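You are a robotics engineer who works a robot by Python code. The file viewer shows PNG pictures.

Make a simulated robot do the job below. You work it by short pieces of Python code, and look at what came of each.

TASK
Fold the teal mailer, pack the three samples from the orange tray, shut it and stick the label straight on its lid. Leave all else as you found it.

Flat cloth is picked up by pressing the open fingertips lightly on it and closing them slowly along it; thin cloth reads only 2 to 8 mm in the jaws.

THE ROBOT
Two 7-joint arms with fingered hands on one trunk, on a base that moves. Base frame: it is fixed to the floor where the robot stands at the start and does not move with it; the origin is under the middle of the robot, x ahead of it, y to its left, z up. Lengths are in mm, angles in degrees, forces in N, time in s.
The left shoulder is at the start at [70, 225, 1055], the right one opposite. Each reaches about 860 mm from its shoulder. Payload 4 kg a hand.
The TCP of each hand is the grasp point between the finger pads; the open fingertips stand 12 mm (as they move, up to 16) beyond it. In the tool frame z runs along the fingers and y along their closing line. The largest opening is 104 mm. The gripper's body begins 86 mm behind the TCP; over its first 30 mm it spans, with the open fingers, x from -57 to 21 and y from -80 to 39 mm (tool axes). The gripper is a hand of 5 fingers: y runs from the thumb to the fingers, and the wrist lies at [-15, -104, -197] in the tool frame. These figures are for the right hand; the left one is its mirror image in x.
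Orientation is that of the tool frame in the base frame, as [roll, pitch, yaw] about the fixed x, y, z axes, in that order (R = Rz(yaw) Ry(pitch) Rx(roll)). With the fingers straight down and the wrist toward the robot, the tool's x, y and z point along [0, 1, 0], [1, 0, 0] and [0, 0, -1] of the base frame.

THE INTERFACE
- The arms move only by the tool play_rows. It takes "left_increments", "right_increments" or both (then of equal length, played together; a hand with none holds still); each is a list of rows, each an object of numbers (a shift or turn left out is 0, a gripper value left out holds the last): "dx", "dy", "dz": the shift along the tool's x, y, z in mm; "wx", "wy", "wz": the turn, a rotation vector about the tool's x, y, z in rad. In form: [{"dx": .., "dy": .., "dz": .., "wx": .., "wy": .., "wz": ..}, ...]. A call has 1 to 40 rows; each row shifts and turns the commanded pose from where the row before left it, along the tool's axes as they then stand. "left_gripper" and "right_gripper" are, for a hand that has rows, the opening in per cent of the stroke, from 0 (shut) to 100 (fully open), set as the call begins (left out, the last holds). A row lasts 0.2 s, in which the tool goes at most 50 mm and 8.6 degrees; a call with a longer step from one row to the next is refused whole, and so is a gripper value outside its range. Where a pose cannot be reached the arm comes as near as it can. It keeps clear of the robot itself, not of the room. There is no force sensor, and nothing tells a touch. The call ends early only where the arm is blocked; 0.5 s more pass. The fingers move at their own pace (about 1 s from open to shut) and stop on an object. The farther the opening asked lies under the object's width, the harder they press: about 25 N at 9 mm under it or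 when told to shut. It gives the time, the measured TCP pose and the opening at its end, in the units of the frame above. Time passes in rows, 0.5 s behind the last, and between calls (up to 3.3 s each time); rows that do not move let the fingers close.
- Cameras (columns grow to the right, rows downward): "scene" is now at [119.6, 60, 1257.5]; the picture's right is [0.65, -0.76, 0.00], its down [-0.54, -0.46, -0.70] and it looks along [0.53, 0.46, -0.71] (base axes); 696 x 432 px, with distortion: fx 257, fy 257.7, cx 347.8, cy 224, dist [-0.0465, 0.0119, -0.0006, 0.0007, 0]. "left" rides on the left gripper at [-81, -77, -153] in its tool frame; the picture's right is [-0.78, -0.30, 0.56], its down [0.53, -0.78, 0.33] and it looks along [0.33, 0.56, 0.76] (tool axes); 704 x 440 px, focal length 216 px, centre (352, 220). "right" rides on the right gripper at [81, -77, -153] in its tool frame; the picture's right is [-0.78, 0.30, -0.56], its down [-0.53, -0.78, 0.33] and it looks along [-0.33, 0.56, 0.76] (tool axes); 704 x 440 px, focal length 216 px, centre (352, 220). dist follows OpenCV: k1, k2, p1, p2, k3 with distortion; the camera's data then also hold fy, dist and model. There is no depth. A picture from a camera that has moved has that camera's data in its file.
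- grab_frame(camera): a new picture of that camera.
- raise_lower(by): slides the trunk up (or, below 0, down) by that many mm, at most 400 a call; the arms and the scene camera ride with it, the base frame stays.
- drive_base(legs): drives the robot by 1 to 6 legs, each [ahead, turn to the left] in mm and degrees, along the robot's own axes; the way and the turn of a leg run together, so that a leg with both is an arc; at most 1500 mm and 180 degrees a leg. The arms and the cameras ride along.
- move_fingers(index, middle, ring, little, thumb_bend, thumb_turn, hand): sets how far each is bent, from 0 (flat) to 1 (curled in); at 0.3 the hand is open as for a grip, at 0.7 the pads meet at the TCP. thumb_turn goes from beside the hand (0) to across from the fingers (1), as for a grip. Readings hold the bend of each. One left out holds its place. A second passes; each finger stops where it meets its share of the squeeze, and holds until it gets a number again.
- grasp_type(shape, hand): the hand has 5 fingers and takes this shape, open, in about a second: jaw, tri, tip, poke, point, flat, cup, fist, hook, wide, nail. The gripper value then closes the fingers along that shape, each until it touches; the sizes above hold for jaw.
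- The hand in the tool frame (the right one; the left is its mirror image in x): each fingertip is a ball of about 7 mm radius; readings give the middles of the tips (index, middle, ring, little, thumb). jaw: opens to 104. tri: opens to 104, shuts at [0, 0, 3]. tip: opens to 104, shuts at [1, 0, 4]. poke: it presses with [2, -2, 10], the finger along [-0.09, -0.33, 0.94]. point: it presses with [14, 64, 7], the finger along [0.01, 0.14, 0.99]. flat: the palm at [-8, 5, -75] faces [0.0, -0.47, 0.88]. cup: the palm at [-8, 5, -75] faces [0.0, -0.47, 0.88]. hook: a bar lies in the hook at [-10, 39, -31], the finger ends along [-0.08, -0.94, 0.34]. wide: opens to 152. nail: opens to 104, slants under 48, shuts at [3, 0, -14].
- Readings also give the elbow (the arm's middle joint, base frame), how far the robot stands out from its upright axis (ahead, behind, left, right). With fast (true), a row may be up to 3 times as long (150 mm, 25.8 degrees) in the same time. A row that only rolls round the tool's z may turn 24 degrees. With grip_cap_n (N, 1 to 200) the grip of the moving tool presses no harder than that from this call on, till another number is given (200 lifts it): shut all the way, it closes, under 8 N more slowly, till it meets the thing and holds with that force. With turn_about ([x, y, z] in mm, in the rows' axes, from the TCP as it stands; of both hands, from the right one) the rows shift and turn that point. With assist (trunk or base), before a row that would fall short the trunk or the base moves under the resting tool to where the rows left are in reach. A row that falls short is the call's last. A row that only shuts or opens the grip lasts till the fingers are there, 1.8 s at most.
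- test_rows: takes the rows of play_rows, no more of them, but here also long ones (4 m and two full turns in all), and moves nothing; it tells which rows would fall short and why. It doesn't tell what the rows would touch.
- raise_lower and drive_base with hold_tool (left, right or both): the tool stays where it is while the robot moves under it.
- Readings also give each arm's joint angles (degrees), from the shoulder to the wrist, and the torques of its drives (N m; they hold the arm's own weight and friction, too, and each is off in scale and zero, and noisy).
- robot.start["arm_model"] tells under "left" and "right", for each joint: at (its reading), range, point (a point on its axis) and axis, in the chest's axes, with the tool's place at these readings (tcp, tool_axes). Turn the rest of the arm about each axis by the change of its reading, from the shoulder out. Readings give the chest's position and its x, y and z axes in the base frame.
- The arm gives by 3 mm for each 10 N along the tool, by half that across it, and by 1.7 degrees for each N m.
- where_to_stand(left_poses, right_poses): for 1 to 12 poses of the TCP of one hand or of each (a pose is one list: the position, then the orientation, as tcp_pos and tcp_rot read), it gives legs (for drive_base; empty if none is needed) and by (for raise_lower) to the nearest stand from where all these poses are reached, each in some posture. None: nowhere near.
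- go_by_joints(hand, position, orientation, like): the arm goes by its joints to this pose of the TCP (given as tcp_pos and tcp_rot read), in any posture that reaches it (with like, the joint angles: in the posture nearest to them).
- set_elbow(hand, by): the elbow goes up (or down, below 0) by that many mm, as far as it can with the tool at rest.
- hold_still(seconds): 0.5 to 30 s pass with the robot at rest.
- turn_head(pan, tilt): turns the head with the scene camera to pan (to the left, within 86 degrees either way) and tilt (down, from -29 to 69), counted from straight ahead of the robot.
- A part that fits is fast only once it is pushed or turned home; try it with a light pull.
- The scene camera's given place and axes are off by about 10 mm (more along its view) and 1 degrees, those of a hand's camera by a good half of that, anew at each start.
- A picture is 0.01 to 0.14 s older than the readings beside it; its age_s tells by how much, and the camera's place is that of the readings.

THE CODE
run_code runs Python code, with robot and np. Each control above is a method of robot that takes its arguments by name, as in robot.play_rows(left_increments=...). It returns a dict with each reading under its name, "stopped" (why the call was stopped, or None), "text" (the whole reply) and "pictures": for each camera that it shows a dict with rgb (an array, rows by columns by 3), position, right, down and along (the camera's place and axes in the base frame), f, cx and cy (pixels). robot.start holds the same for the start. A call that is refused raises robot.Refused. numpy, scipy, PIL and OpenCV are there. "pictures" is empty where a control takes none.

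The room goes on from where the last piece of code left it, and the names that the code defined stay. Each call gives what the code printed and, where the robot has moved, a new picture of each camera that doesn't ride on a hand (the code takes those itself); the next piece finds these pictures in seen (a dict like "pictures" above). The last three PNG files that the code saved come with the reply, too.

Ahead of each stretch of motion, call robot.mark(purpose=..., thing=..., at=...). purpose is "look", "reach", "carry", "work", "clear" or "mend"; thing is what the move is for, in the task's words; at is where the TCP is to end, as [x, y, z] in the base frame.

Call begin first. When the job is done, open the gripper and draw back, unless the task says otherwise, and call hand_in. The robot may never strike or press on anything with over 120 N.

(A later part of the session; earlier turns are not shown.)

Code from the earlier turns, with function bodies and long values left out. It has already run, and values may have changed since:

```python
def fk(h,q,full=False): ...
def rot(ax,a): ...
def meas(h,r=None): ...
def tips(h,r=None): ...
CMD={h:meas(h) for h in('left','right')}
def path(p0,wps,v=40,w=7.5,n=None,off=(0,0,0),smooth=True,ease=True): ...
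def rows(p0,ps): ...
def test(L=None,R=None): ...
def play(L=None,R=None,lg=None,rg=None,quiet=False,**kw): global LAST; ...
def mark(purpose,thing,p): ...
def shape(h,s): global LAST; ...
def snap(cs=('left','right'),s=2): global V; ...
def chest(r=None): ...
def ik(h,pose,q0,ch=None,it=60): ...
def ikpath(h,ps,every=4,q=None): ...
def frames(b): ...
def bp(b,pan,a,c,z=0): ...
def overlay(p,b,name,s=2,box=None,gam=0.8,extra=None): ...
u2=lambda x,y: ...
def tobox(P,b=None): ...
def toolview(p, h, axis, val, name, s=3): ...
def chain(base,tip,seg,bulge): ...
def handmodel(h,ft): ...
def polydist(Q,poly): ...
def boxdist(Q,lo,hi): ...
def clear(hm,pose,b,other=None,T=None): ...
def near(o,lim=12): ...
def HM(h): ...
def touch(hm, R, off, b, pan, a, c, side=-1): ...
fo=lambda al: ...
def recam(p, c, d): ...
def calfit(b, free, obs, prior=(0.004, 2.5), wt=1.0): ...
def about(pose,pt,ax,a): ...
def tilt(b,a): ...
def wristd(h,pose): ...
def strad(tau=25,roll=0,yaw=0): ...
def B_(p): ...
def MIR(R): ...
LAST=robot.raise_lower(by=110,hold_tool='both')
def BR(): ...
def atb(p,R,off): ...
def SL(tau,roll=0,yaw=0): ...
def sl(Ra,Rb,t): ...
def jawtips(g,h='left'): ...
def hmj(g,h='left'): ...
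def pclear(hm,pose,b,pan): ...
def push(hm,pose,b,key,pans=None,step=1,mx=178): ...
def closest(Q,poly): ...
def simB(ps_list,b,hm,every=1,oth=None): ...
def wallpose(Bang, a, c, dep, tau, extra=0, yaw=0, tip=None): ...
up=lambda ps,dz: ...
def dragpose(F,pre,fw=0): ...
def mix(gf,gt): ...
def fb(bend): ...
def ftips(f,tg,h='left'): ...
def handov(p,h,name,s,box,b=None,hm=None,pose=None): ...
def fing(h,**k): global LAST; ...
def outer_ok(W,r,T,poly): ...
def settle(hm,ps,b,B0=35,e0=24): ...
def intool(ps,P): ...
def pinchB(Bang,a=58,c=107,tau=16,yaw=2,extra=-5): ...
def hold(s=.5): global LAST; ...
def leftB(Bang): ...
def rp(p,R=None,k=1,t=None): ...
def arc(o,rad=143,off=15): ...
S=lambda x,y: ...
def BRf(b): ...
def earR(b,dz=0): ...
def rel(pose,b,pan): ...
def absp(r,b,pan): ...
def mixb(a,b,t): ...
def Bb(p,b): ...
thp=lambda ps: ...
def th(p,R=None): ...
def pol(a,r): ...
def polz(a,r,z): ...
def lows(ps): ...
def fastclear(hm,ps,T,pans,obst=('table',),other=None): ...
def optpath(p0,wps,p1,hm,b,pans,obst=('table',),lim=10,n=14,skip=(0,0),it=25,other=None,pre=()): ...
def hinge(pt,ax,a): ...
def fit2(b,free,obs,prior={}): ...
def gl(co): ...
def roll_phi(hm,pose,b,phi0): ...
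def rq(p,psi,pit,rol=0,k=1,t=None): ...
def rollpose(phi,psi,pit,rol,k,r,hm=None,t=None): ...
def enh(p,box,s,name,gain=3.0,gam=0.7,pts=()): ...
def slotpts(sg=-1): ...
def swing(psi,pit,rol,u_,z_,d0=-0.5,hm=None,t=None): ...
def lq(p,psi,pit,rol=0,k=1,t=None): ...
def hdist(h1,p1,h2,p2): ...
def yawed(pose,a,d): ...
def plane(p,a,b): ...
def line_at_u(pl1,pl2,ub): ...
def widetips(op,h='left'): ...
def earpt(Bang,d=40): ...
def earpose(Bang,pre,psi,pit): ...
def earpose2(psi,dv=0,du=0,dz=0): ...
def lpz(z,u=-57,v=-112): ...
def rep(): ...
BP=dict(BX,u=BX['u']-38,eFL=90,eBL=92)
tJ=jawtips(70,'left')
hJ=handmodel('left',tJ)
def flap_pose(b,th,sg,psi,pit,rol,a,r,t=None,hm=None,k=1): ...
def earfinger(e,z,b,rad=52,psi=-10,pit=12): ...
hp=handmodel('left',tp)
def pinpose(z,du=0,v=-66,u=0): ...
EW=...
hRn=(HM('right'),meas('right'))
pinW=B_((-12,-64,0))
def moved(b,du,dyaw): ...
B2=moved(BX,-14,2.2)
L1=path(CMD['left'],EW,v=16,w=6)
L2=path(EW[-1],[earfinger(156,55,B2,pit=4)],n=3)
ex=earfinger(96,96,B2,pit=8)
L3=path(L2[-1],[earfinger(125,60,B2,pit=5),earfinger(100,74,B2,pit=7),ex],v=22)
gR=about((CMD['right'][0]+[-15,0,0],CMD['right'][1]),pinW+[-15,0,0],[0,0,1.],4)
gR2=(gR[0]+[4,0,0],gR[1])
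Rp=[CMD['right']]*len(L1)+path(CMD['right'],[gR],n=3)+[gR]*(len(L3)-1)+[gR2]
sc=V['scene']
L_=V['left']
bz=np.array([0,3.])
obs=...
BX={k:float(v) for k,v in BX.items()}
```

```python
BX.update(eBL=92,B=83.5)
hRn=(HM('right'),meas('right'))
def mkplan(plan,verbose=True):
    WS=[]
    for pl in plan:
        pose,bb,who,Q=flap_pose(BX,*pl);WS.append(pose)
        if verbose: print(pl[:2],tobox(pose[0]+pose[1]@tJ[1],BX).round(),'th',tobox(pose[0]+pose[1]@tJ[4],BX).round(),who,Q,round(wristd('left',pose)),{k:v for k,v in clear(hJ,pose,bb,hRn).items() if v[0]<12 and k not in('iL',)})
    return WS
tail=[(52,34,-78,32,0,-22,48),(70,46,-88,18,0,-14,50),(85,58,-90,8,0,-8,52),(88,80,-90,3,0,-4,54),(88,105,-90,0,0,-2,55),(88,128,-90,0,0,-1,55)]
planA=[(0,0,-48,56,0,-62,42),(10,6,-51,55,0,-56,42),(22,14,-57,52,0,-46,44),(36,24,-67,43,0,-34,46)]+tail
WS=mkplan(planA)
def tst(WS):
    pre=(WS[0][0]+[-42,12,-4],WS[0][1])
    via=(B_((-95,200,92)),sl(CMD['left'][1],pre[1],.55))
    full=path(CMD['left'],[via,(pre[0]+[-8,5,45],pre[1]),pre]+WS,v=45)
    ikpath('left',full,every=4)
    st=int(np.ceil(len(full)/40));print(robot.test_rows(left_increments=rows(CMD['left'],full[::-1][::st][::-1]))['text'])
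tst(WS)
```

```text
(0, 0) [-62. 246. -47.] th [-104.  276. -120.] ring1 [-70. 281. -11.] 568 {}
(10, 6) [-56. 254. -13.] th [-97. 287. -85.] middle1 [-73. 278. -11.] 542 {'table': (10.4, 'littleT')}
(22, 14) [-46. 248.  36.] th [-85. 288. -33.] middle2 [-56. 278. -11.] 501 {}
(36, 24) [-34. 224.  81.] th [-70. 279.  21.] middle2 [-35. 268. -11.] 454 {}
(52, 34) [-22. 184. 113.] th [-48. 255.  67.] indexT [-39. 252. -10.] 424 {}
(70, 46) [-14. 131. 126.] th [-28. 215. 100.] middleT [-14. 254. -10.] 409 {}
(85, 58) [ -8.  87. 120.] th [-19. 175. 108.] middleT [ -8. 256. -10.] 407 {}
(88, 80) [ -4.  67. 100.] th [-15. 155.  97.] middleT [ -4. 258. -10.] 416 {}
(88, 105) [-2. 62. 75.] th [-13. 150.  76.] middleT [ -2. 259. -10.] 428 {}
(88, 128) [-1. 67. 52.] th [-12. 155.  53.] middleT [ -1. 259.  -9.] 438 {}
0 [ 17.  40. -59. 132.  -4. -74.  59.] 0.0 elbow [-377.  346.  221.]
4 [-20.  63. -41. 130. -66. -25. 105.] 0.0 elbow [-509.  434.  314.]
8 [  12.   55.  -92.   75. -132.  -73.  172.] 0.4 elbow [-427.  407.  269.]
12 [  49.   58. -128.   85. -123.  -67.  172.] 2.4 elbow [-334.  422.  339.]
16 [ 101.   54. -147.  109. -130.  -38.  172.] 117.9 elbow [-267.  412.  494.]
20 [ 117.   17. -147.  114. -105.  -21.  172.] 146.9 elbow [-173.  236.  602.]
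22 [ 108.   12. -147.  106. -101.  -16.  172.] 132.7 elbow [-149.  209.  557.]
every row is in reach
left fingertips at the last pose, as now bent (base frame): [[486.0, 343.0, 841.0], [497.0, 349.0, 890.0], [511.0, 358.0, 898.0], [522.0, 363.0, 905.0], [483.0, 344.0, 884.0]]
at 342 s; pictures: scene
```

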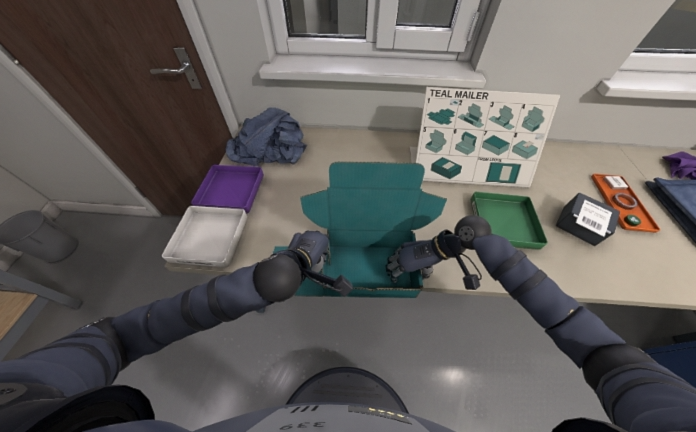

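```python
tail=[(52,34,-76,32,0,-24,40),(70,46,-87,18,0,-15,42),(85,58,-90,8,0,-9,44),(88,80,-90,3,0,-5,46),(88,105,-90,0,0,-2,48),(88,128,-90,0,0,-1,50)]
planB=[(0,0,-36,67,0,-58,30),(10,8,-41,64,0,-54,32),(22,16,-50,57,0,-46,35),(36,26,-63,45,0,-35,38)]+tail
WS=mkplan(planB);tst(WS)
```

```text
(0, 0) [-58. 234. -38.] th [ -93.  246. -118.] ring2 [-74. 268. -11.] 586 {}
(10, 8) [-54. 242.  -6.] th [-91. 260. -84.] middle2 [-76. 263. -10.] 552 {'table': (11.8, 'ringT')}
(22, 16) [-46. 240.  33.] th [-86. 270. -40.] middle1 [-65. 279. -12.] 505 {}
(36, 26) [-35. 219.  75.] th [-73. 270.  14.] index2 [-54. 254. -11.] 452 {}
(52, 34) [-24. 184. 105.] th [-53. 254.  59.] indexT [-41. 244. -10.] 422 {}
(70, 46) [-15. 135. 119.] th [-30. 218.  93.] indexT [-32. 247. -10.] 410 {}
(85, 58) [ -9.  94. 115.] th [-20. 181. 104.] middleT [ -9. 248. -10.] 407 {}
(88, 80) [-5. 75. 99.] th [-16. 163.  95.] middleT [ -5. 250. -10.] 414 {}
(88, 105) [-2. 68. 77.] th [-13. 157.  78.] middleT [ -2. 252. -10.] 426 {}
(88, 128) [-1. 71. 55.] th [-12. 159.  56.] middleT [ -1. 254.  -9.] 436 {}
0 [ 17.  39. -59. 132.  -6. -75.  59.] 0.0 elbow [-378.  343.  218.]
4 [-16.  59. -50. 130. -70. -38. 105.] 0.0 elbow [-505.  422.  293.]
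8 [   1.   49.  -79.   75. -128.  -79.  165.] 0.0 elbow [-460.  382.  238.]
12 [  25.   52. -103.   77. -122.  -74.  170.] 0.0 elbow [-380.  397.  271.]
16 [  79.   59. -147.  100. -122.  -51.  172.] 13.8 elbow [-294.  427.  420.]
20 [ 114.   40. -147.  115. -122.  -29.  172.] 169.4 elbow [-224.  357.  560.]
24 [ 109.   12. -147.  106. -102.  -16.  172.] 136.7 elbow [-151.  212.  561.]
every row is in reach
left fingertips at the last pose, as now bent (base frame): [[485.0, 347.0, 844.0], [496.0, 353.0, 893.0], [510.0, 361.0, 901.0], [521.0, 366.0, 908.0], [482.0, 348.0, 887.0]]
at 342 s; pictures: scene
```

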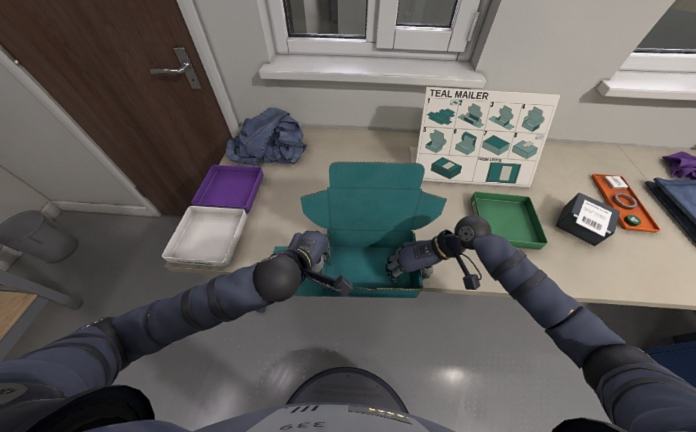

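```python
pre=(WS[0][0]+[-48,14,0],WS[0][1])
qT,e_,el=ik('left',pre,[-22,25,0,75,-40,60,40]);print(qT.round(),e_,el.round())
def jsweep(h,q0,q1,hm,b,oth=None,n=12,lim=25):
    cp,cR=chest()
    for s in np.linspace(0,1,n+1):
        P,RT=fk(h,np.array(q0)+(np.array(q1)-np.array(q0))*s)[:2];p=(cp+cR@P,cR@RT)
        print(round(s,2),p[0].round(),near(clear(hm,p,b,oth),lim))
jsweep('left',LAST['left_joint angles'],qT,hp,BX,hRn)
ikpath('left',path(pre,WS,v=25),every=4,q=qT)
print(near(clear(handmodel('left',jawtips(100)),pre,BX),40))
```

```text
[-21.  13.  -1.  57. -24.  78.  26.] 7.021643134213129e-05 [-562.  220.  163.]
0.0 [-111.    7.  100.] {'eFL': (17.3, 'indexT')}
0.08 [-76.  -8.  91.] {'eBL': (20.3, 'indexT')}
0.17 [-46. -14.  83.] {'lid': (18.5, 'middle1'), 'eBL': (11.8, 'indexT'), 'dL': (18.6, 'middle1')}
0.25 [-21. -12.  72.] {'B': (16.1, 'indexT'), 'lid': (-3.4, 'middle1'), 'eBL': (10.8, 'index3'), 'dL': (-3.4, 'middle1')}
0.33 [-4. -4. 60.] {'B': (-3.1, 'indexT'), 'lid': (-0.5, 'middle2'), 'eFL': (18.6, 'thumb1'), 'eBL': (-6.1, 'thumb2'), 'dL': (-10.4, 'ring1')}
0.42 [ 5.  9. 44.] {'B': (-6.9, 'index2'), 'lid': (4.5, 'index2'), 'eBL': (-6.9, 'index2'), 'dL': (-10.6, 'middle1')}
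0.5 [ 4. 26. 26.] {'base': (22.8, 'indexT'), 'F': (23.6, 'cam'), 'B': (9.3, 'indexT'), 'eFL': (24.8, 'cam'), 'eBL': (9.3, 'indexT'), 'dL': (4.1, 'middle1'), 'oL': (19.8, 'indexT'), 'table': (20.3, 'indexT')}
0.58 [-7. 45.  5.] {'base': (24.8, 'indexT'), 'oL': (-4.1, 'thumb1'), 'sL': (-1.3, 'thumb1'), 'iL': (4.3, 'thumb1'), 'table': (-1.6, 'thumb1')}
0.67 [-30.  65. -16.] {'oL': (-8.4, 'index2'), 'sL': (-5.2, 'thumb3'), 'iL': (-14.0, 'thumb1'), 'table': (-23.4, 'thumb1')}
0.75 [-62.  85. -37.] {'oL': (1.1, 'index2'), 'sL': (-5.8, 'index1'), 'iL': (-15.9, 'palm'), 'table': (-21.3, 'index2')}
0.83 [-105.  103.  -55.] {'sL': (20.6, 'middle1'), 'iL': (-9.9, 'middle1'), 'table': (-20.8, 'ring1')}
0.92 [-158.  118.  -69.] {'iL': (7.8, 'middle1')}
1.0 [-218.  131.  -77.] {}
0 [-20.  13.  -2.  57. -24.  76.  26.] 0.0 elbow [-553.  220.  161.]
4 [-22.  27.  -8.  78. -25.  59.  39.] 0.0 elbow [-557.  290.  187.]
8 [-10.  56. -25. 101. -37.  39.  69.] 0.0 elbow [-482.  413.  276.]
12 [ 35.  58. -59. 108. -72.  45. 116.] 0.0 elbow [-350.  419.  320.]
16 [  48.   41.  -72.  103. -101.   54.  143.] 0.0 elbow [-267.  351.  299.]
17 [  47.   40.  -72.  101. -101.   54.  141.] 0.0 elbow [-270.  350.  294.]
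{'iL': (21.1, 'ringT')}
at 342 s; pictures: none, as the robot has not moved
```

```python
pre=(WS[0][0]+[-42,12,-4],WS[0][1])
via=(B_((-95,200,92)),sl(CMD['left'][1],pre[1],.55))
P0=path(CMD['left'],[via,(pre[0]+[-8,5,45],pre[1]),pre],v=45)
mn=99
for p in P0:
    c=clear(hp,p,BX,hRn);mn=min(mn,min(v[0] for v in c.values()));print(p[0].round(),near(c,25))
print(near(clear(handmodel('left',jawtips(100)),pre,BX),40))
txt=robot.test_rows(left_increments=rows(CMD['left'],P0+path(pre,WS,v=30)))['text'];print(txt)
if mn>10 and 'every row' in txt:
    mark('reach','teal mailer: left side flap',pre[0])
    play(L=P0)
    test(L=path(pre,WS,v=22))
```

```text
[-119.   17.   98.] {'eFL': (15.7, 'indexT')}
[-137.   33.   97.] {}
[-152.   48.   96.] {}
[-166.   63.   94.] {}
[-178.   76.   92.] {}
[-191.   92.   82.] {}
[-204.  110.   53.] {}
[-214.  125.   15.] {}
[-219.  134.  -25.] {}
[-216.  132.  -65.] {}
[-212.  129.  -81.] {}
{'iL': (20.1, 'ring3')}
every row is in reach
left fingertips at the last pose, as now bent (base frame): [[485.0, 347.0, 844.0], [496.0, 353.0, 893.0], [510.0, 361.0, 901.0], [521.0, 366.0, 908.0], [482.0, 348.0, 887.0]]
t 345.3 rows 11 chest z 1256.2
left tcp [-212.1  129.5  -81.6] err [-0.3  0.1 -0.4] rot err [-0.1 -0.  -0.3] open 0.2 poke elbow [-449.  332.  196.]
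   tips [[-211.9, 125.0, -82.6], [-244.4, 160.9, -66.7], [-243.1, 179.7, -66.7], [-241.9, 192.7, -64.5], [-248.5, 145.9, -68.7]]
   q [2.3, 37.4, -79.1, 55.0, -132.0, -85.1, 172.5] tau [2.76, 8.24, 1.18, 1.51, -0.11, -1.43, -0.11]
right tcp [ -92.8 -217.4    9.9] err [1.3 2.8 6.6] rot err [ 1.  -0.3  0.2] open 58.9 jaw elbow [-328. -489.  224.]
   tips [[-101.5, -183.0, 4.8], [-84.9, -181.2, 4.9], [-69.0, -178.1, 9.1], [-53.7, -175.1, 21.4], [-90.3, -255.7, 7.2]]
   q [22.3, 37.1, -40.3, 95.2, 73.8, -71.6, -63.8] tau [5.82, 5.68, 2.04, 1.43, -0.95, -0.11, 0.04]
19 rows: left hand would fall short: row 9, 10, 11, 12, 13 (row 9: joint 3, 7 at its end (1 is at the shoulder); short by 10.0 mm and 4.0 degrees; another posture of the arm reaches the last pose; with assist the robot looks for a place from which the rows are in reach)
left fingertips at the last pose, as now bent (base frame): [[486.0, 345.0, 843.0], [496.0, 353.0, 893.0], [510.0, 361.0, 901.0], [521.0, 366.0, 908.0], [482.0, 347.0, 887.0]]
at 345 s; pictures: scene
```

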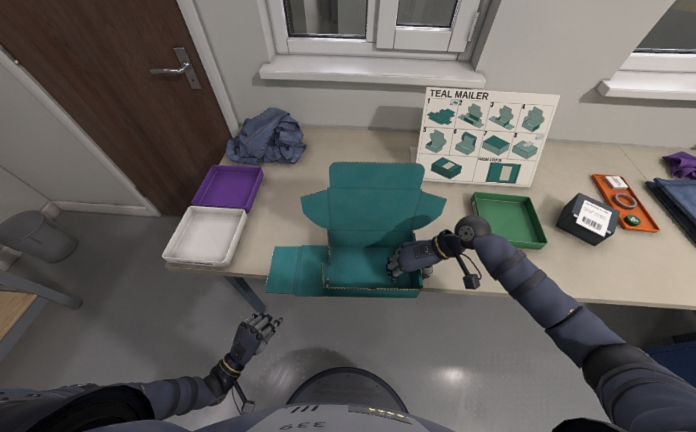

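```python
planC=[(0,0,-34,67,0,-58,30),(10,8,-30,60,0,-57,32),(22,16,-26,50,0,-56,34),(36,26,-24,38,0,-54,36),(52,34,-28,24,0,-48,38),(70,46,-42,11,0,-36,41),(85,58,-60,4,0,-22,44),(88,80,-78,0,0,-10,46),(88,105,-90,0,0,-3,48),(88,128,-90,0,0,-1,50)]
WS=mkplan(planC)
PP=path(CMD['left'],WS,v=24)
ikpath('left',PP,every=2);test(L=PP)
```

```text
(0, 0) [-58. 234. -37.] th [ -93.  245. -118.] ring2 [-76. 267. -10.] 584 {}
(10, 8) [-57. 243.  -6.] th [-101.  256.  -82.] middle2 [-76. 255. -10.] 522 {}
(22, 16) [-56. 243.  27.] th [-112.  259.  -39.] middle2 [-75. 267. -11.] 444 {}
(36, 26) [-54. 229.  67.] th [-122.  248.   14.] index2 [-74. 257. -10.] 354 {}
(52, 34) [-48. 196. 102.] th [-125.  225.   67.] index2 [-59. 257. -11.] 280 {}
(70, 46) [-36. 145. 123.] th [-108.  195.  107.] indexT [-48. 251. -10.] 270 {}
(85, 58) [-22.  96. 118.] th [-76. 167. 113.] indexT [-37. 255. -10.] 320 {}
(88, 80) [-10.  75.  99.] th [-39. 159. 100.] middleT [-10. 250. -10.] 381 {}
(88, 105) [-3. 68. 77.] th [-14. 157.  78.] middleT [ -3. 252. -10.] 425 {}
(88, 128) [-1. 71. 55.] th [-12. 159.  56.] middleT [ -1. 254.  -9.] 436 {}
0 [   7.   37.  -86.   55. -126.  -86.  171.] 0.0 elbow [-431.  330.  197.]
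2 [  12.   42.  -92.   67. -116.  -80.  163.] 0.0 elbow [-412.  352.  216.]
4 [  12.   55.  -91.   93. -104.  -67.  148.] 0.0 elbow [-425.  405.  267.]
6 [ 10.  64. -84. 114. -86. -54. 129.] 0.0 elbow [-438.  434.  308.]
8 [ 12.  68. -78. 130. -57. -46. 103.] 0.0 elbow [-436.  446.  333.]
10 [ 25.  68. -78. 138. -17. -44.  73.] 0.0 elbow [-404.  446.  343.]
12 [ 42.  62. -81. 136.  17. -46.  48.] 0.0 elbow [-351.  432.  345.]
14 [ 54.  55. -85. 129.  41. -45.  27.] 0.0 elbow [-300.  409.  350.]
16 [ 61.  49. -88. 119.  62. -43.   2.] 0.0 elbow [-266.  389.  359.]
18 [ 62.  44. -89. 107.  81. -45. -27.] 0.0 elbow [-245.  366.  353.]
20 [ 57.  42. -86. 101.  84. -46. -37.] 0.0 elbow [-248.  357.  332.]
21 rows: every row is in reach
left fingertips at the last pose, as now bent (base frame): [[486.0, 345.0, 843.0], [496.0, 353.0, 893.0], [510.0, 361.0, 901.0], [521.0, 366.0, 908.0], [482.0, 347.0, 887.0]]
at 345 s; pictures: scene
```

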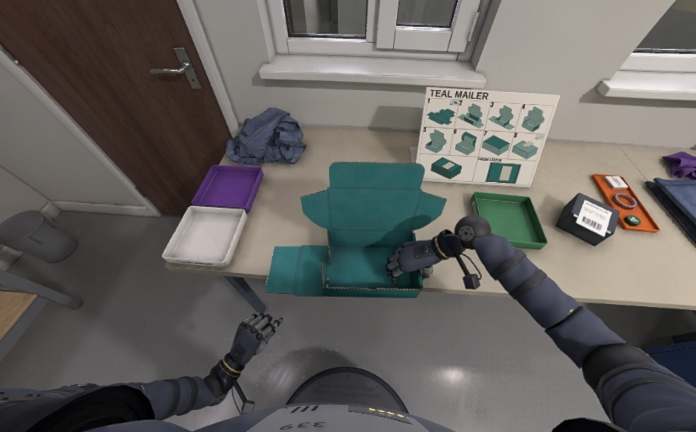

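```python
planC=[(0,0,-34,67,0,-58,30),(10,8,-31,60,0,-57,32),(22,16,-30,49,0,-55,34),(36,26,-33,36,0,-51,36),(52,34,-41,22,0,-43,38),(70,46,-55,10,0,-31,41),(85,58,-71,3,0,-18,44),(88,80,-84,0,0,-8,46),(88,105,-90,0,0,-3,48),(88,128,-90,0,0,-1,50)]
WS=mkplan(planC)
PP=path(CMD['left'],WS,v=24)
ikpath('left',PP,every=2);test(L=PP)
shape('left','jaw')
under=up(WS[0],-7)
mark('reach','teal mailer: under the left side flap',under[0])
play(L=path(CMD['left'],[up(CMD['left'],-2)],n=1)+path(up(CMD['left'],-2),[under],v=18),lg=70)
print(LAST['left_fingertips'],near(clear(HM('left'),meas('left'),BX),20))
snap(['left','right'])
overlay(V['scene'],BX,'scene.png',4,(210,100,480,360))
overlay(V['left'],BX,'left.png',2)
```

```text
(0, 0) [-58. 234. -37.] th [ -93.  245. -118.] ring2 [-76. 267. -10.] 584 {}
(10, 8) [-57. 243.  -6.] th [-101.  256.  -82.] middle2 [-76. 256. -10.] 523 {}
(22, 16) [-55. 244.  26.] th [-111.  264.  -40.] middle1 [-76. 273. -10.] 446 {}
(36, 26) [-51. 228.  68.] th [-117.  258.   17.] index2 [-72. 259. -11.] 358 {}
(52, 34) [-43. 194. 102.] th [-112.  239.   70.] index2 [-56. 258. -11.] 297 {}
(70, 46) [-31. 143. 122.] th [-90. 208. 108.] indexT [-45. 250. -10.] 298 {}
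(85, 58) [-18.  95. 117.] th [-57. 175. 113.] indexT [-34. 253. -10.] 348 {}
(88, 80) [-8. 75. 99.] th [-28. 161. 100.] middleT [ -8. 250. -10.] 396 {}
(88, 105) [-3. 68. 77.] th [-14. 157.  78.] middleT [ -3. 252. -10.] 425 {}
(88, 128) [-1. 71. 55.] th [-12. 159.  56.] middleT [ -1. 254.  -9.] 436 {}
0 [   7.   37.  -86.   55. -126.  -86.  171.] 0.0 elbow [-431.  330.  197.]
2 [  12.   42.  -93.   67. -116.  -80.  163.] 0.0 elbow [-411.  355.  218.]
4 [  14.   57.  -92.   94. -106.  -64.  149.] 0.0 elbow [-421.  413.  278.]
6 [ 15.  68. -87. 114. -90. -46. 134.] 0.0 elbow [-430.  445.  332.]
8 [ 21.  74. -81. 129. -55. -29. 104.] 0.0 elbow [-426.  459.  367.]
10 [ 46.  72. -91. 134.   2. -27.  58.] 0.0 elbow [-381.  456.  385.]
12 [ 65.  62. -99. 129.  39. -32.  28.] 0.0 elbow [-314.  432.  394.]
14 [  73.   52. -102.  120.   66.  -35.    2.] 0.0 elbow [-258.  397.  402.]
16 [ 71.  44. -99. 107.  86. -39. -28.] 0.0 elbow [-230.  366.  384.]
18 [ 63.  42. -94. 101.  87. -41. -37.] 0.0 elbow [-236.  358.  353.]
19 rows: every row is in reach
left fingertips at the last pose, as now bent (base frame): [[486.0, 345.0, 843.0], [495.0, 353.0, 893.0], [509.0, 361.0, 901.0], [520.0, 366.0, 908.0], [482.0, 347.0, 887.0]]
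left jaw [[-6.6, 56.6, 3.3], [11.8, 52.2, 4.8], [27.4, 51.4, 2.5], [42.9, 48.6, -16.5], [-0.8, -57.3, 2.4]] [0.33, 0.35, 0.37, 0.4, 0.35, 0.98] 92.7
t 348.0 rows 5 chest z 1256.0
left tcp [-169.9  115.8  -82.4] err [-0.1 -0.8  1.3] rot err [-0.1 -0.1 -0.3] open 74.3 jaw elbow [-427.  318.  190.]
   tips [[-155.4, 100.5, -44.2], [-145.9, 114.1, -43.7], [-141.9, 129.8, -42.3], [-142.6, 149.0, -35.7], [-182.6, 123.2, -123.8]]
   q [6.8, 34.5, -80.5, 53.0, -128.5, -82.4, 172.5] tau [5.02, 6.54, 1.62, 1.51, -0.17, -1.46, -0.08]
right tcp [ -92.1 -218.2    8.8] err [2.1 2.1 5.5] rot err [ 0.9 -0.4  0. ] open 58.3 jaw elbow [-330. -487.  226.]
   tips [[-99.3, -183.0, 3.3], [-85.6, -180.7, 4.4], [-68.1, -179.0, 8.0], [-52.8, -175.9, 20.3], [-89.7, -256.5, 6.1]]
   q [22.2, 37.0, -40.4, 95.2, 73.6, -71.4, -63.7] tau [6.09, 5.14, 1.85, 1.14, -0.72, -0.37, -0.03]
[[-5.7, 43.1, 3.9], [10.9, 44.0, 4.8], [26.4, 43.5, -0.1], [42.5, 45.5, -12.3], [-0.2, -43.8, 2.6]] {'iL': (5.3, 'ring1'), 'table': (19.7, 'littleT')}
at 348 s; pictures: scene, right.png, scene.png, left.png
```

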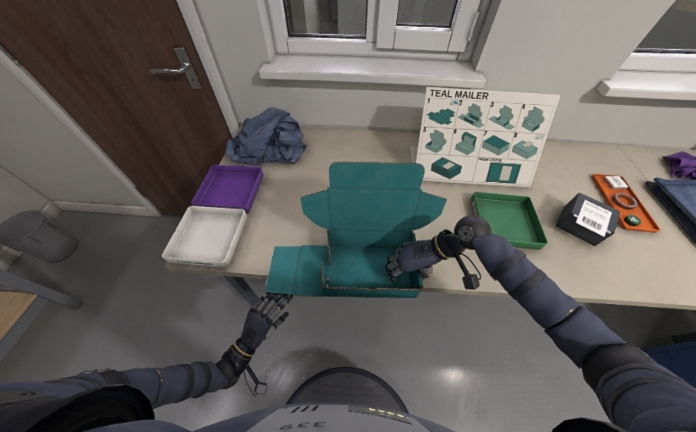

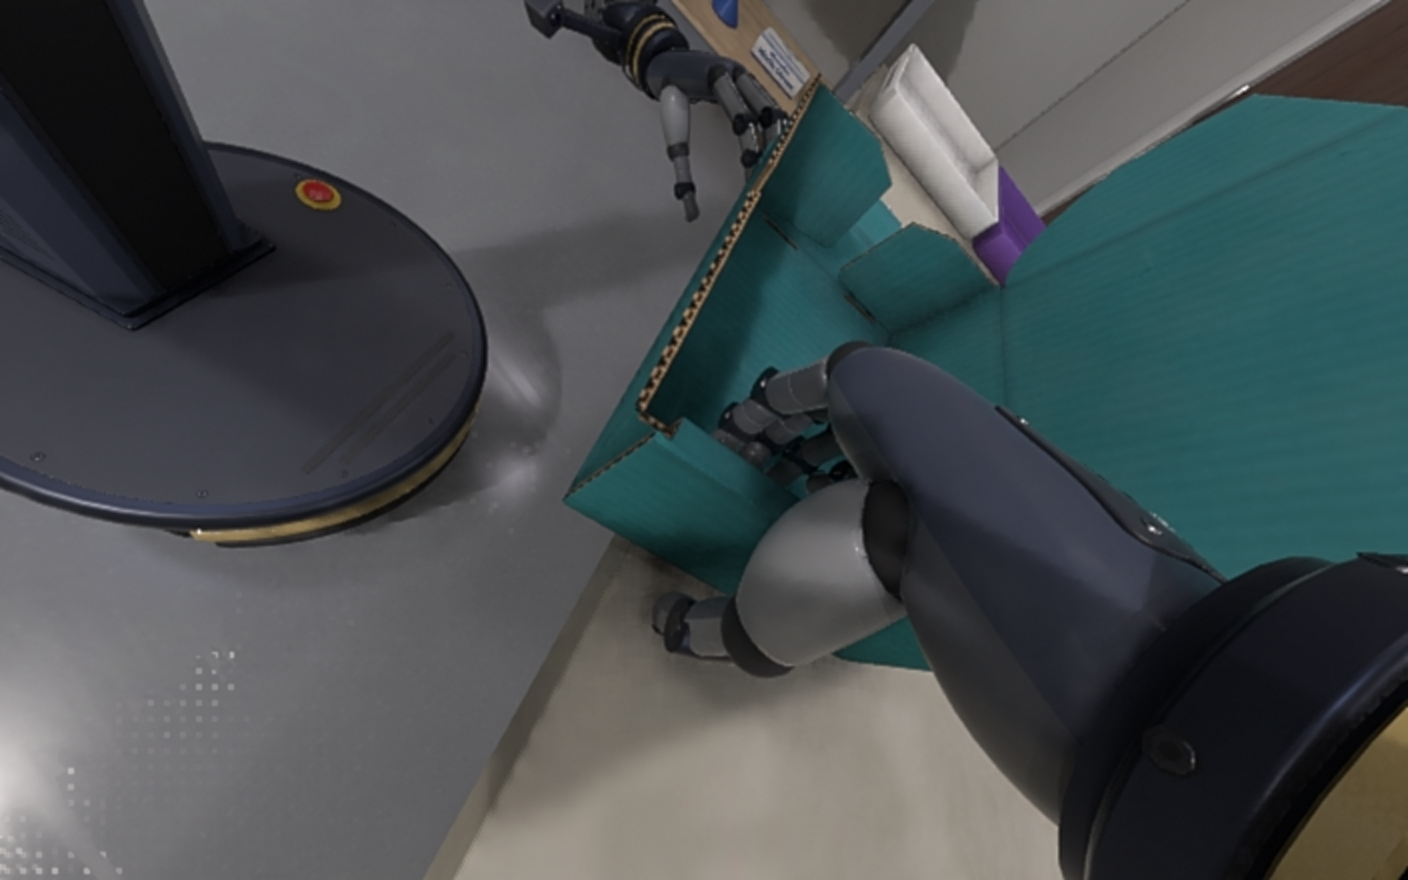

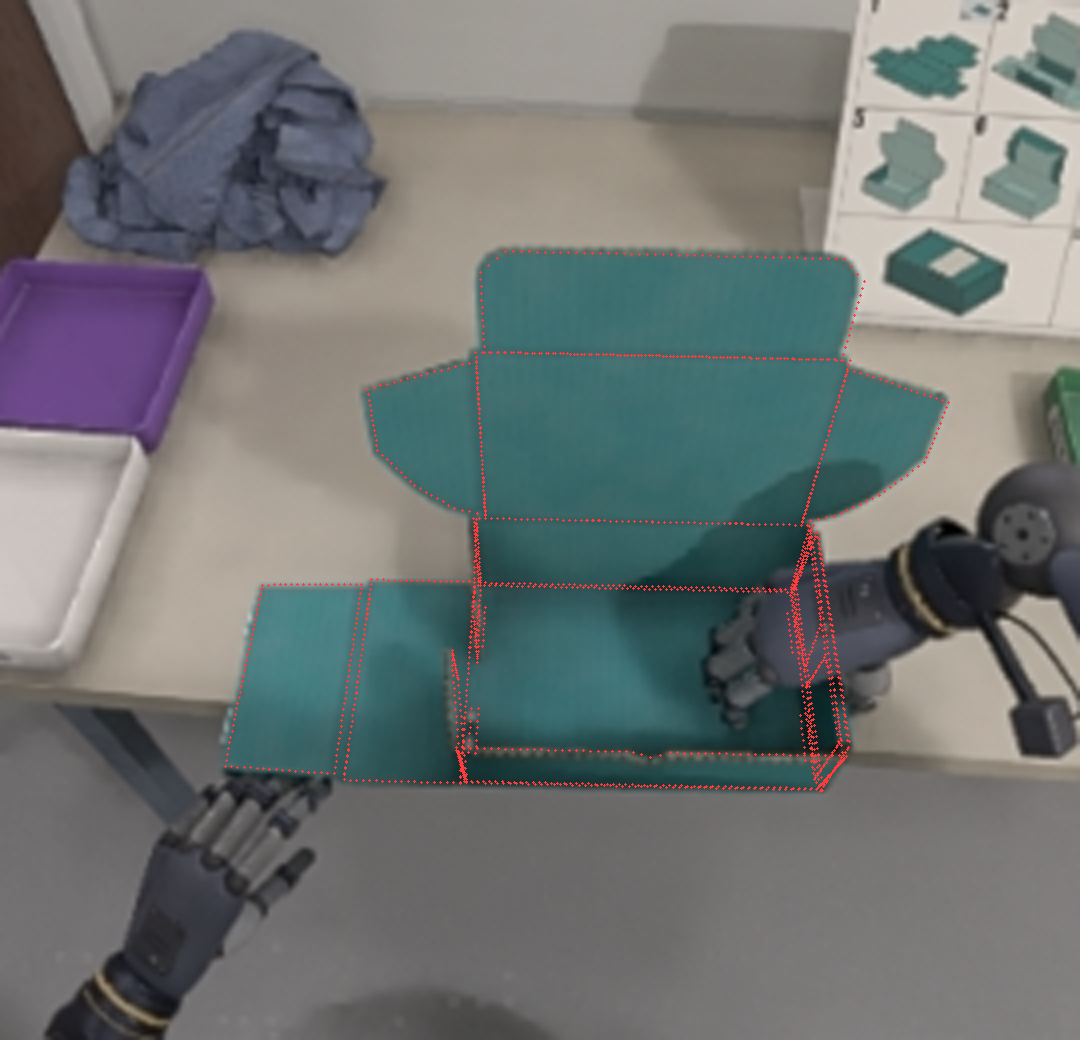

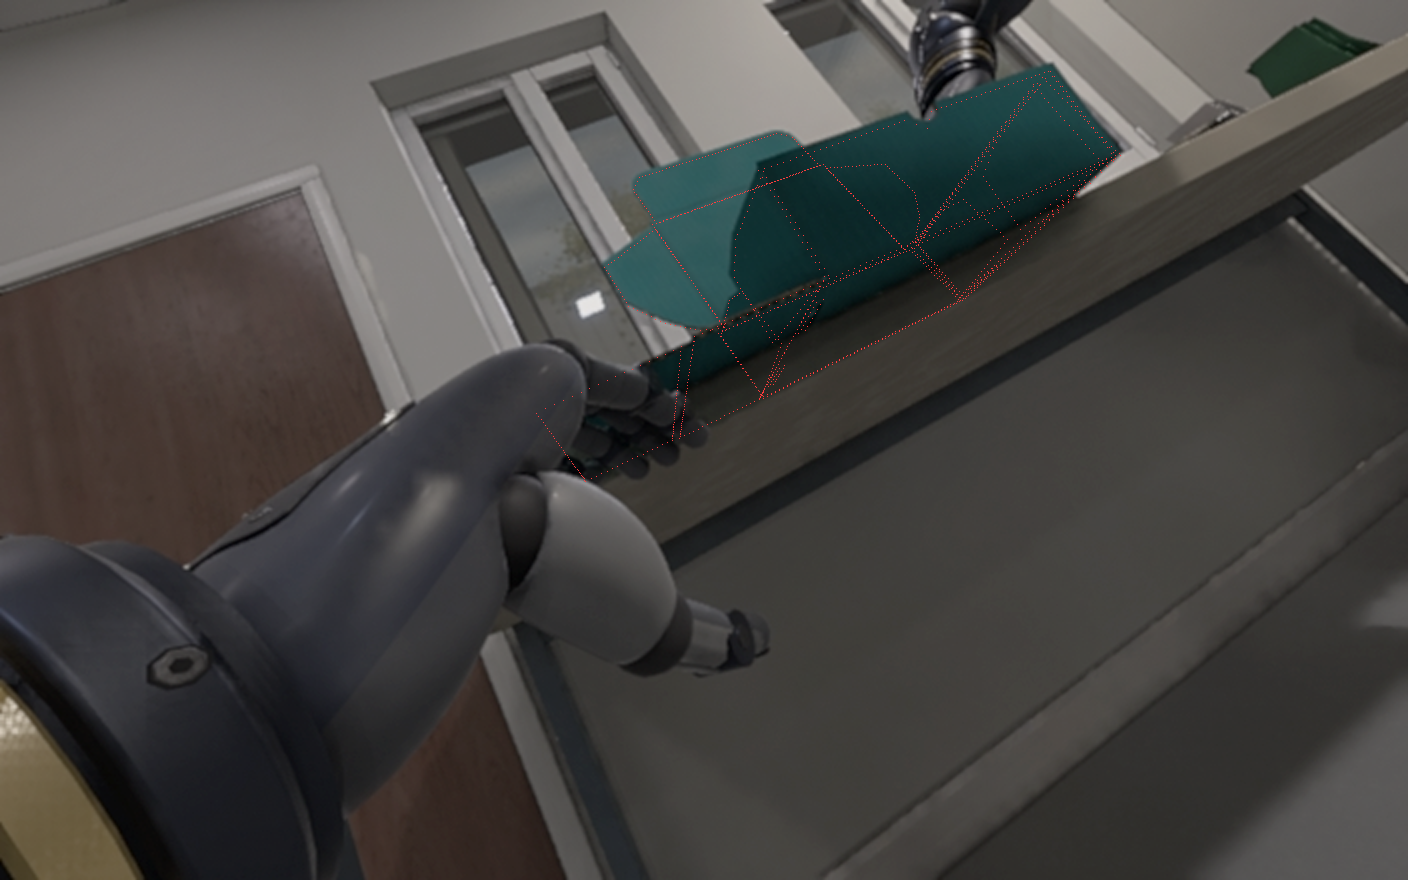

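```python
tJ=np.array([[-6,43.4,3.4],[11,43.6,4.2],[27.4,44,0],[42.6,43.5,-16],[0,-44,2.6]]);hJ=handmodel('left',tJ)
planC=[(0,0,-34,67,0,-54,30),(10,8,-30,60,0,-51,32),(22,16,-28,49,0,-49,34),(36,26,-29,37,0,-47,36),(52,34,-35,23,0,-41,38),(70,46,-49,10,0,-31,41),(85,58,-66,3,0,-19,44),(88,80,-81,0,0,-9,46),(88,105,-90,0,0,-3,48),(88,128,-90,0,0,-1,50)]
WS=mkplan(planC)
PP=path(CMD['left'],WS[:5],v=22)
test(L=PP+path(WS[4],WS[5:],v=22))
rL0=LAST
mark('work','teal mailer: left side wall up',WS[4][0])
play(L=PP)
snap(['left','right'])
bb=dict(BX,oL=52,sL=18,iL=16)
overlay(V['scene'],bb,'scene.png',4,(210,100,480,360))
overlay(V['left'],bb,'left.png',2);overlay(V['right'],bb,'right.png',2)
```

```text
(0, 0) [-54. 234. -40.] th [ -90.  245. -120.] ring1 [-76. 270. -10.] 587 {}
(10, 8) [-51. 244. -10.] th [-96. 257. -85.] middle1 [-78. 262.  -9.] 527 {}
(22, 16) [-49. 245.  25.] th [-106.  263.  -40.] middle1 [-70. 272. -12.] 446 {}
(36, 26) [-47. 230.  67.] th [-114.  255.   15.] index1 [-74. 269. -11.] 358 {}
(52, 34) [-41. 195. 102.] th [-114.  232.   69.] index2 [-53. 258. -11.] 290 {}
(70, 46) [-31. 144. 122.] th [-96. 202. 109.] indexT [-44. 250. -10.] 286 {}
(85, 58) [-19.  95. 117.] th [-65. 171. 114.] indexT [-35. 254. -10.] 335 {}
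(88, 80) [-9. 75. 99.] th [-34. 160. 100.] middleT [ -9. 250. -10.] 388 {}
(88, 105) [-3. 68. 77.] th [-14. 156.  78.] middleT [ -3. 252. -10.] 425 {}
(88, 128) [-1. 71. 55.] th [-12. 159.  57.] middleT [ -1. 254.  -9.] 436 {}
21 rows: every row is in reach
left fingertips at the last pose, as now bent (base frame): [[498.0, 304.0, 842.0], [514.0, 308.0, 842.0], [529.0, 314.0, 846.0], [545.0, 318.0, 859.0], [474.0, 387.0, 843.0]]
t 350.5 rows 10 chest z 1255.3
left tcp [-168.9   90.9   89.5] err [-0.4  0.9  1.6] rot err [-0.1 -0.2 -0.5] open 74.4 jaw elbow [-425.  453.  353.]
   tips [[-138.3, 63.7, 101.1], [-127.3, 77.6, 102.4], [-121.0, 91.9, 106.7], [-115.0, 107.2, 118.7], [-202.2, 111.6, 69.9]]
   q [16.4, 71.4, -71.8, 133.9, -30.0, -33.6, 81.7] tau [6.7, 9.47, 3.57, 3.47, -0.76, 0.33, -0.02]
right tcp [ -91.9 -218.1    8.9] err [2.3 2.1 5.6] rot err [ 0.8 -0.6 -0.2] open 58.4 jaw elbow [-329. -490.  224.]
   tips [[-100.2, -182.2, 4.3], [-82.5, -180.8, 4.7], [-67.8, -179.0, 8.1], [-52.5, -176.0, 20.5], [-89.6, -256.4, 6.3]]
   q [22.3, 37.0, -40.3, 95.2, 73.5, -71.3, -63.6] tau [4.56, 5.53, 1.67, 1.53, -0.49, -0.79, -0.02]
at 350 s; pictures: scene, scene.png, left.png, right.png
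```

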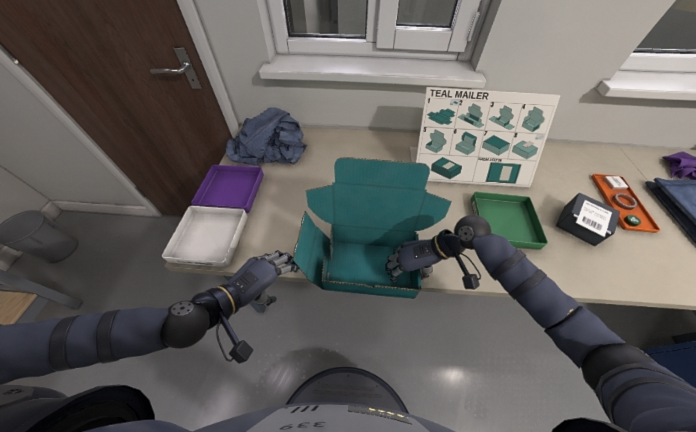

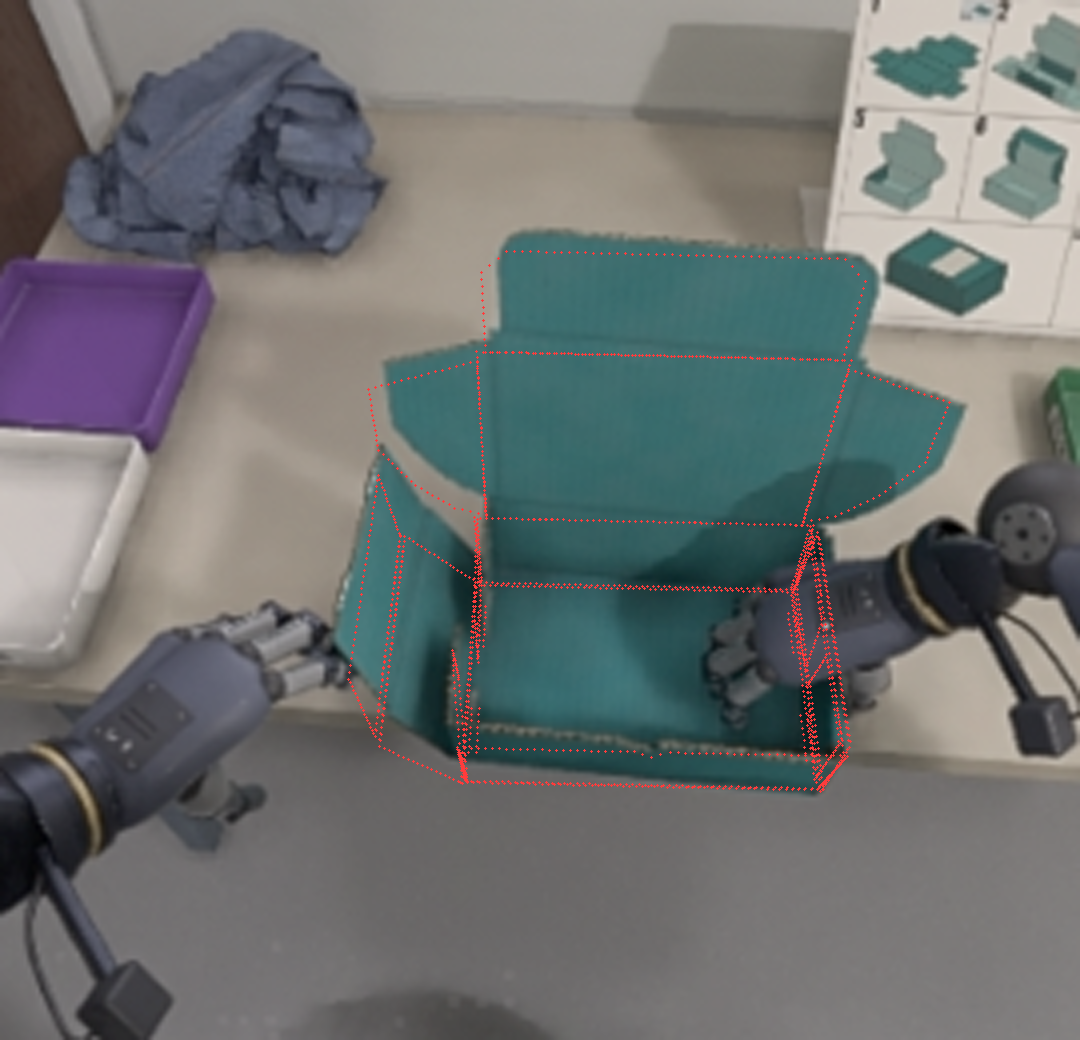

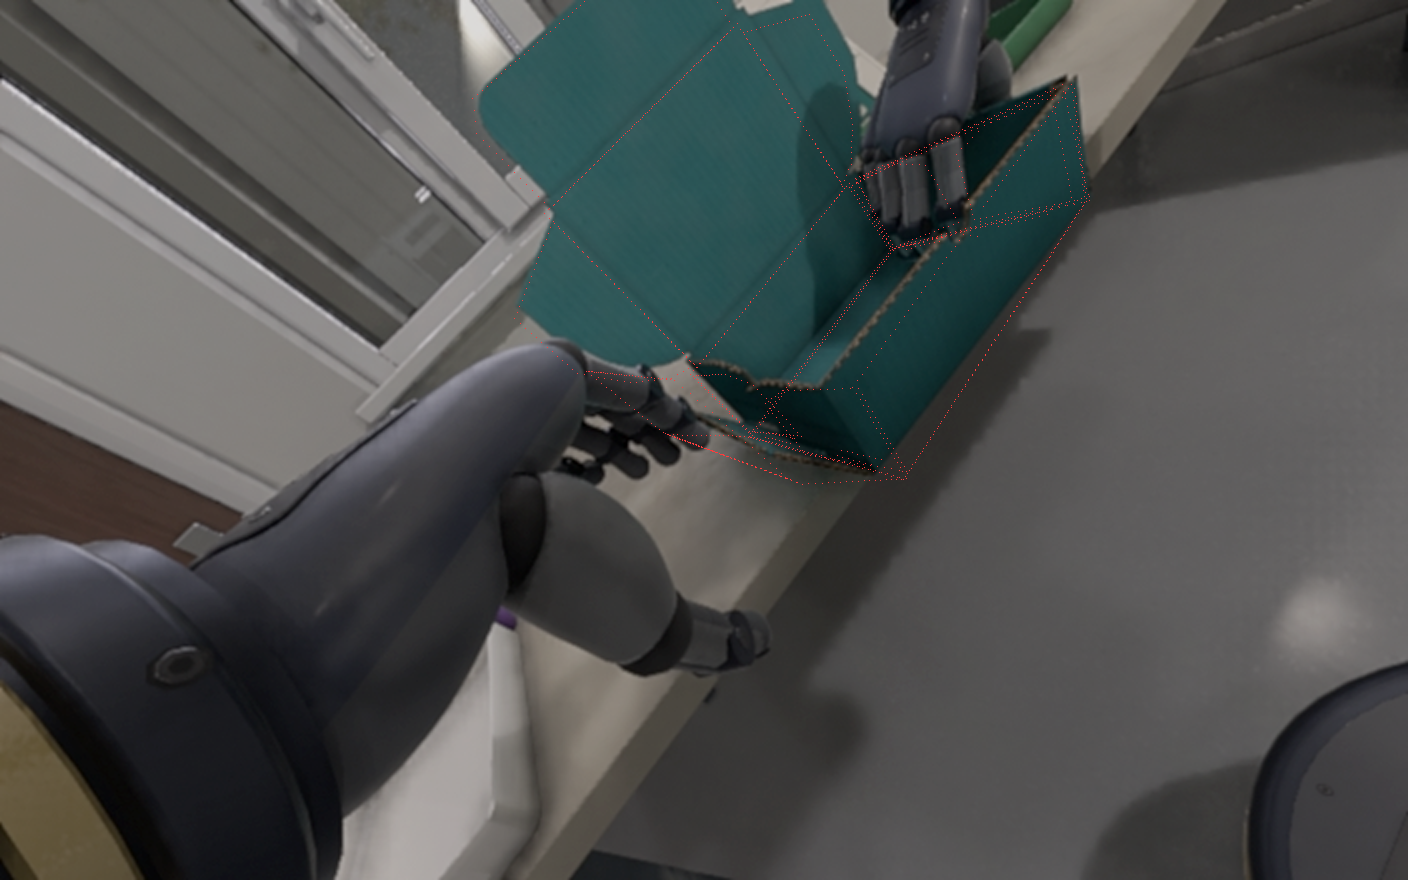

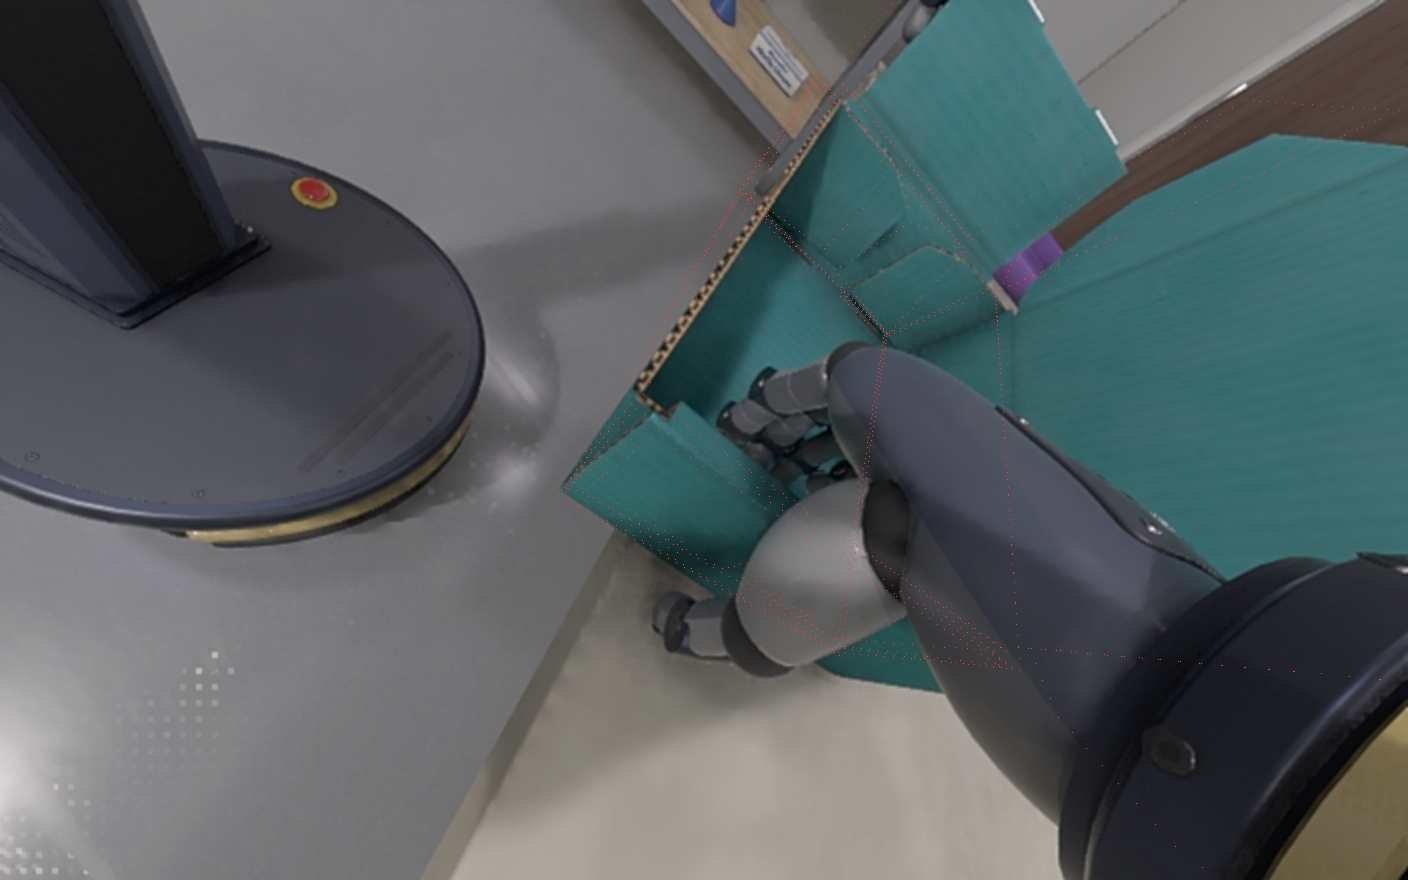

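```python
sc=V['scene'];L_=V['left'];R_=V['right']
S2=lambda x,y:(210+(x+3+.5)/4-.5,100+(y+.5)/4-.5)
obs=[(sc,'lid',302,109,0,S2(491,330)),(sc,'dL',271,176,0,S2(384,363)),(sc,'dR',271,-176,0,S2(966,405)),(sc,'base',-78,-121,-2,S2(818,794)),(sc,'iL',70,278,-1.5,S2(381,447)),(sc,'iL',-70,278,-1.5,S2(335,645)),(sc,'base',-77,120,-2,S2(457,756)),
(R_,'oR',-77,-120,-3,u2(562,487)),(R_,'F',-152,-117,-1.5,u2(640,388)),(R_,'F',-152,117,-1.5,u2(838,106)),(R_,'iL',70,278,0,u2(1126,173)),(R_,'oL',77,197,0,u2(990,282)),
(L_,'F',-152,117,-1.5,u2(820,386)+bz),(L_,'base',-77,120,-2,u2(880,470)+bz),(L_,'B',153,117,-1.5,u2(688,357)+bz)]
BX=fit2(dict(BX,oL=52,sL=18,iL=16),['u','v','yaw','F','B','oL','sL','iL'],obs,{'B':(83,1.5),'sL':(16,5),'iL':(15,5)})
overlay(sc,BX,'scene.png',4,(210,100,480,360));overlay(R_,BX,'right.png',2)
T=frames(BX)['iL'];print([((t_-T[:3,3])@T[:3,:3]).round(1) for t_ in tips('left')],pclear(HM('left'),meas('left'),BX,'iL'))
```

```text
{'u': -66.4, 'v': -116.5, 'yaw': -1.3, 'F': 85.5, 'B': 83.3, 'oL': 59.8, 'sL': 8.9, 'iL': 8.1} res [0.5 0.8 1.2 0.8 1.2 1.8 0.8 1.9 1.1 3.2 1.1 1.6 0.6 2.7 1.4]
[array([-76. , 237.7, -11.3]), array([-65.3, 242.2, -24.7]), array([-59.4, 249.7, -37.9]), array([-53.6, 264.9, -50.1]), array([-141. ,  217.8,  -63.7])] (np.float64(2.2298256502997127), 'indexT', array([-75.9774614 , 237.70822957, -11.31273092]))
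at 350 s; pictures: scene.png, right.png
```

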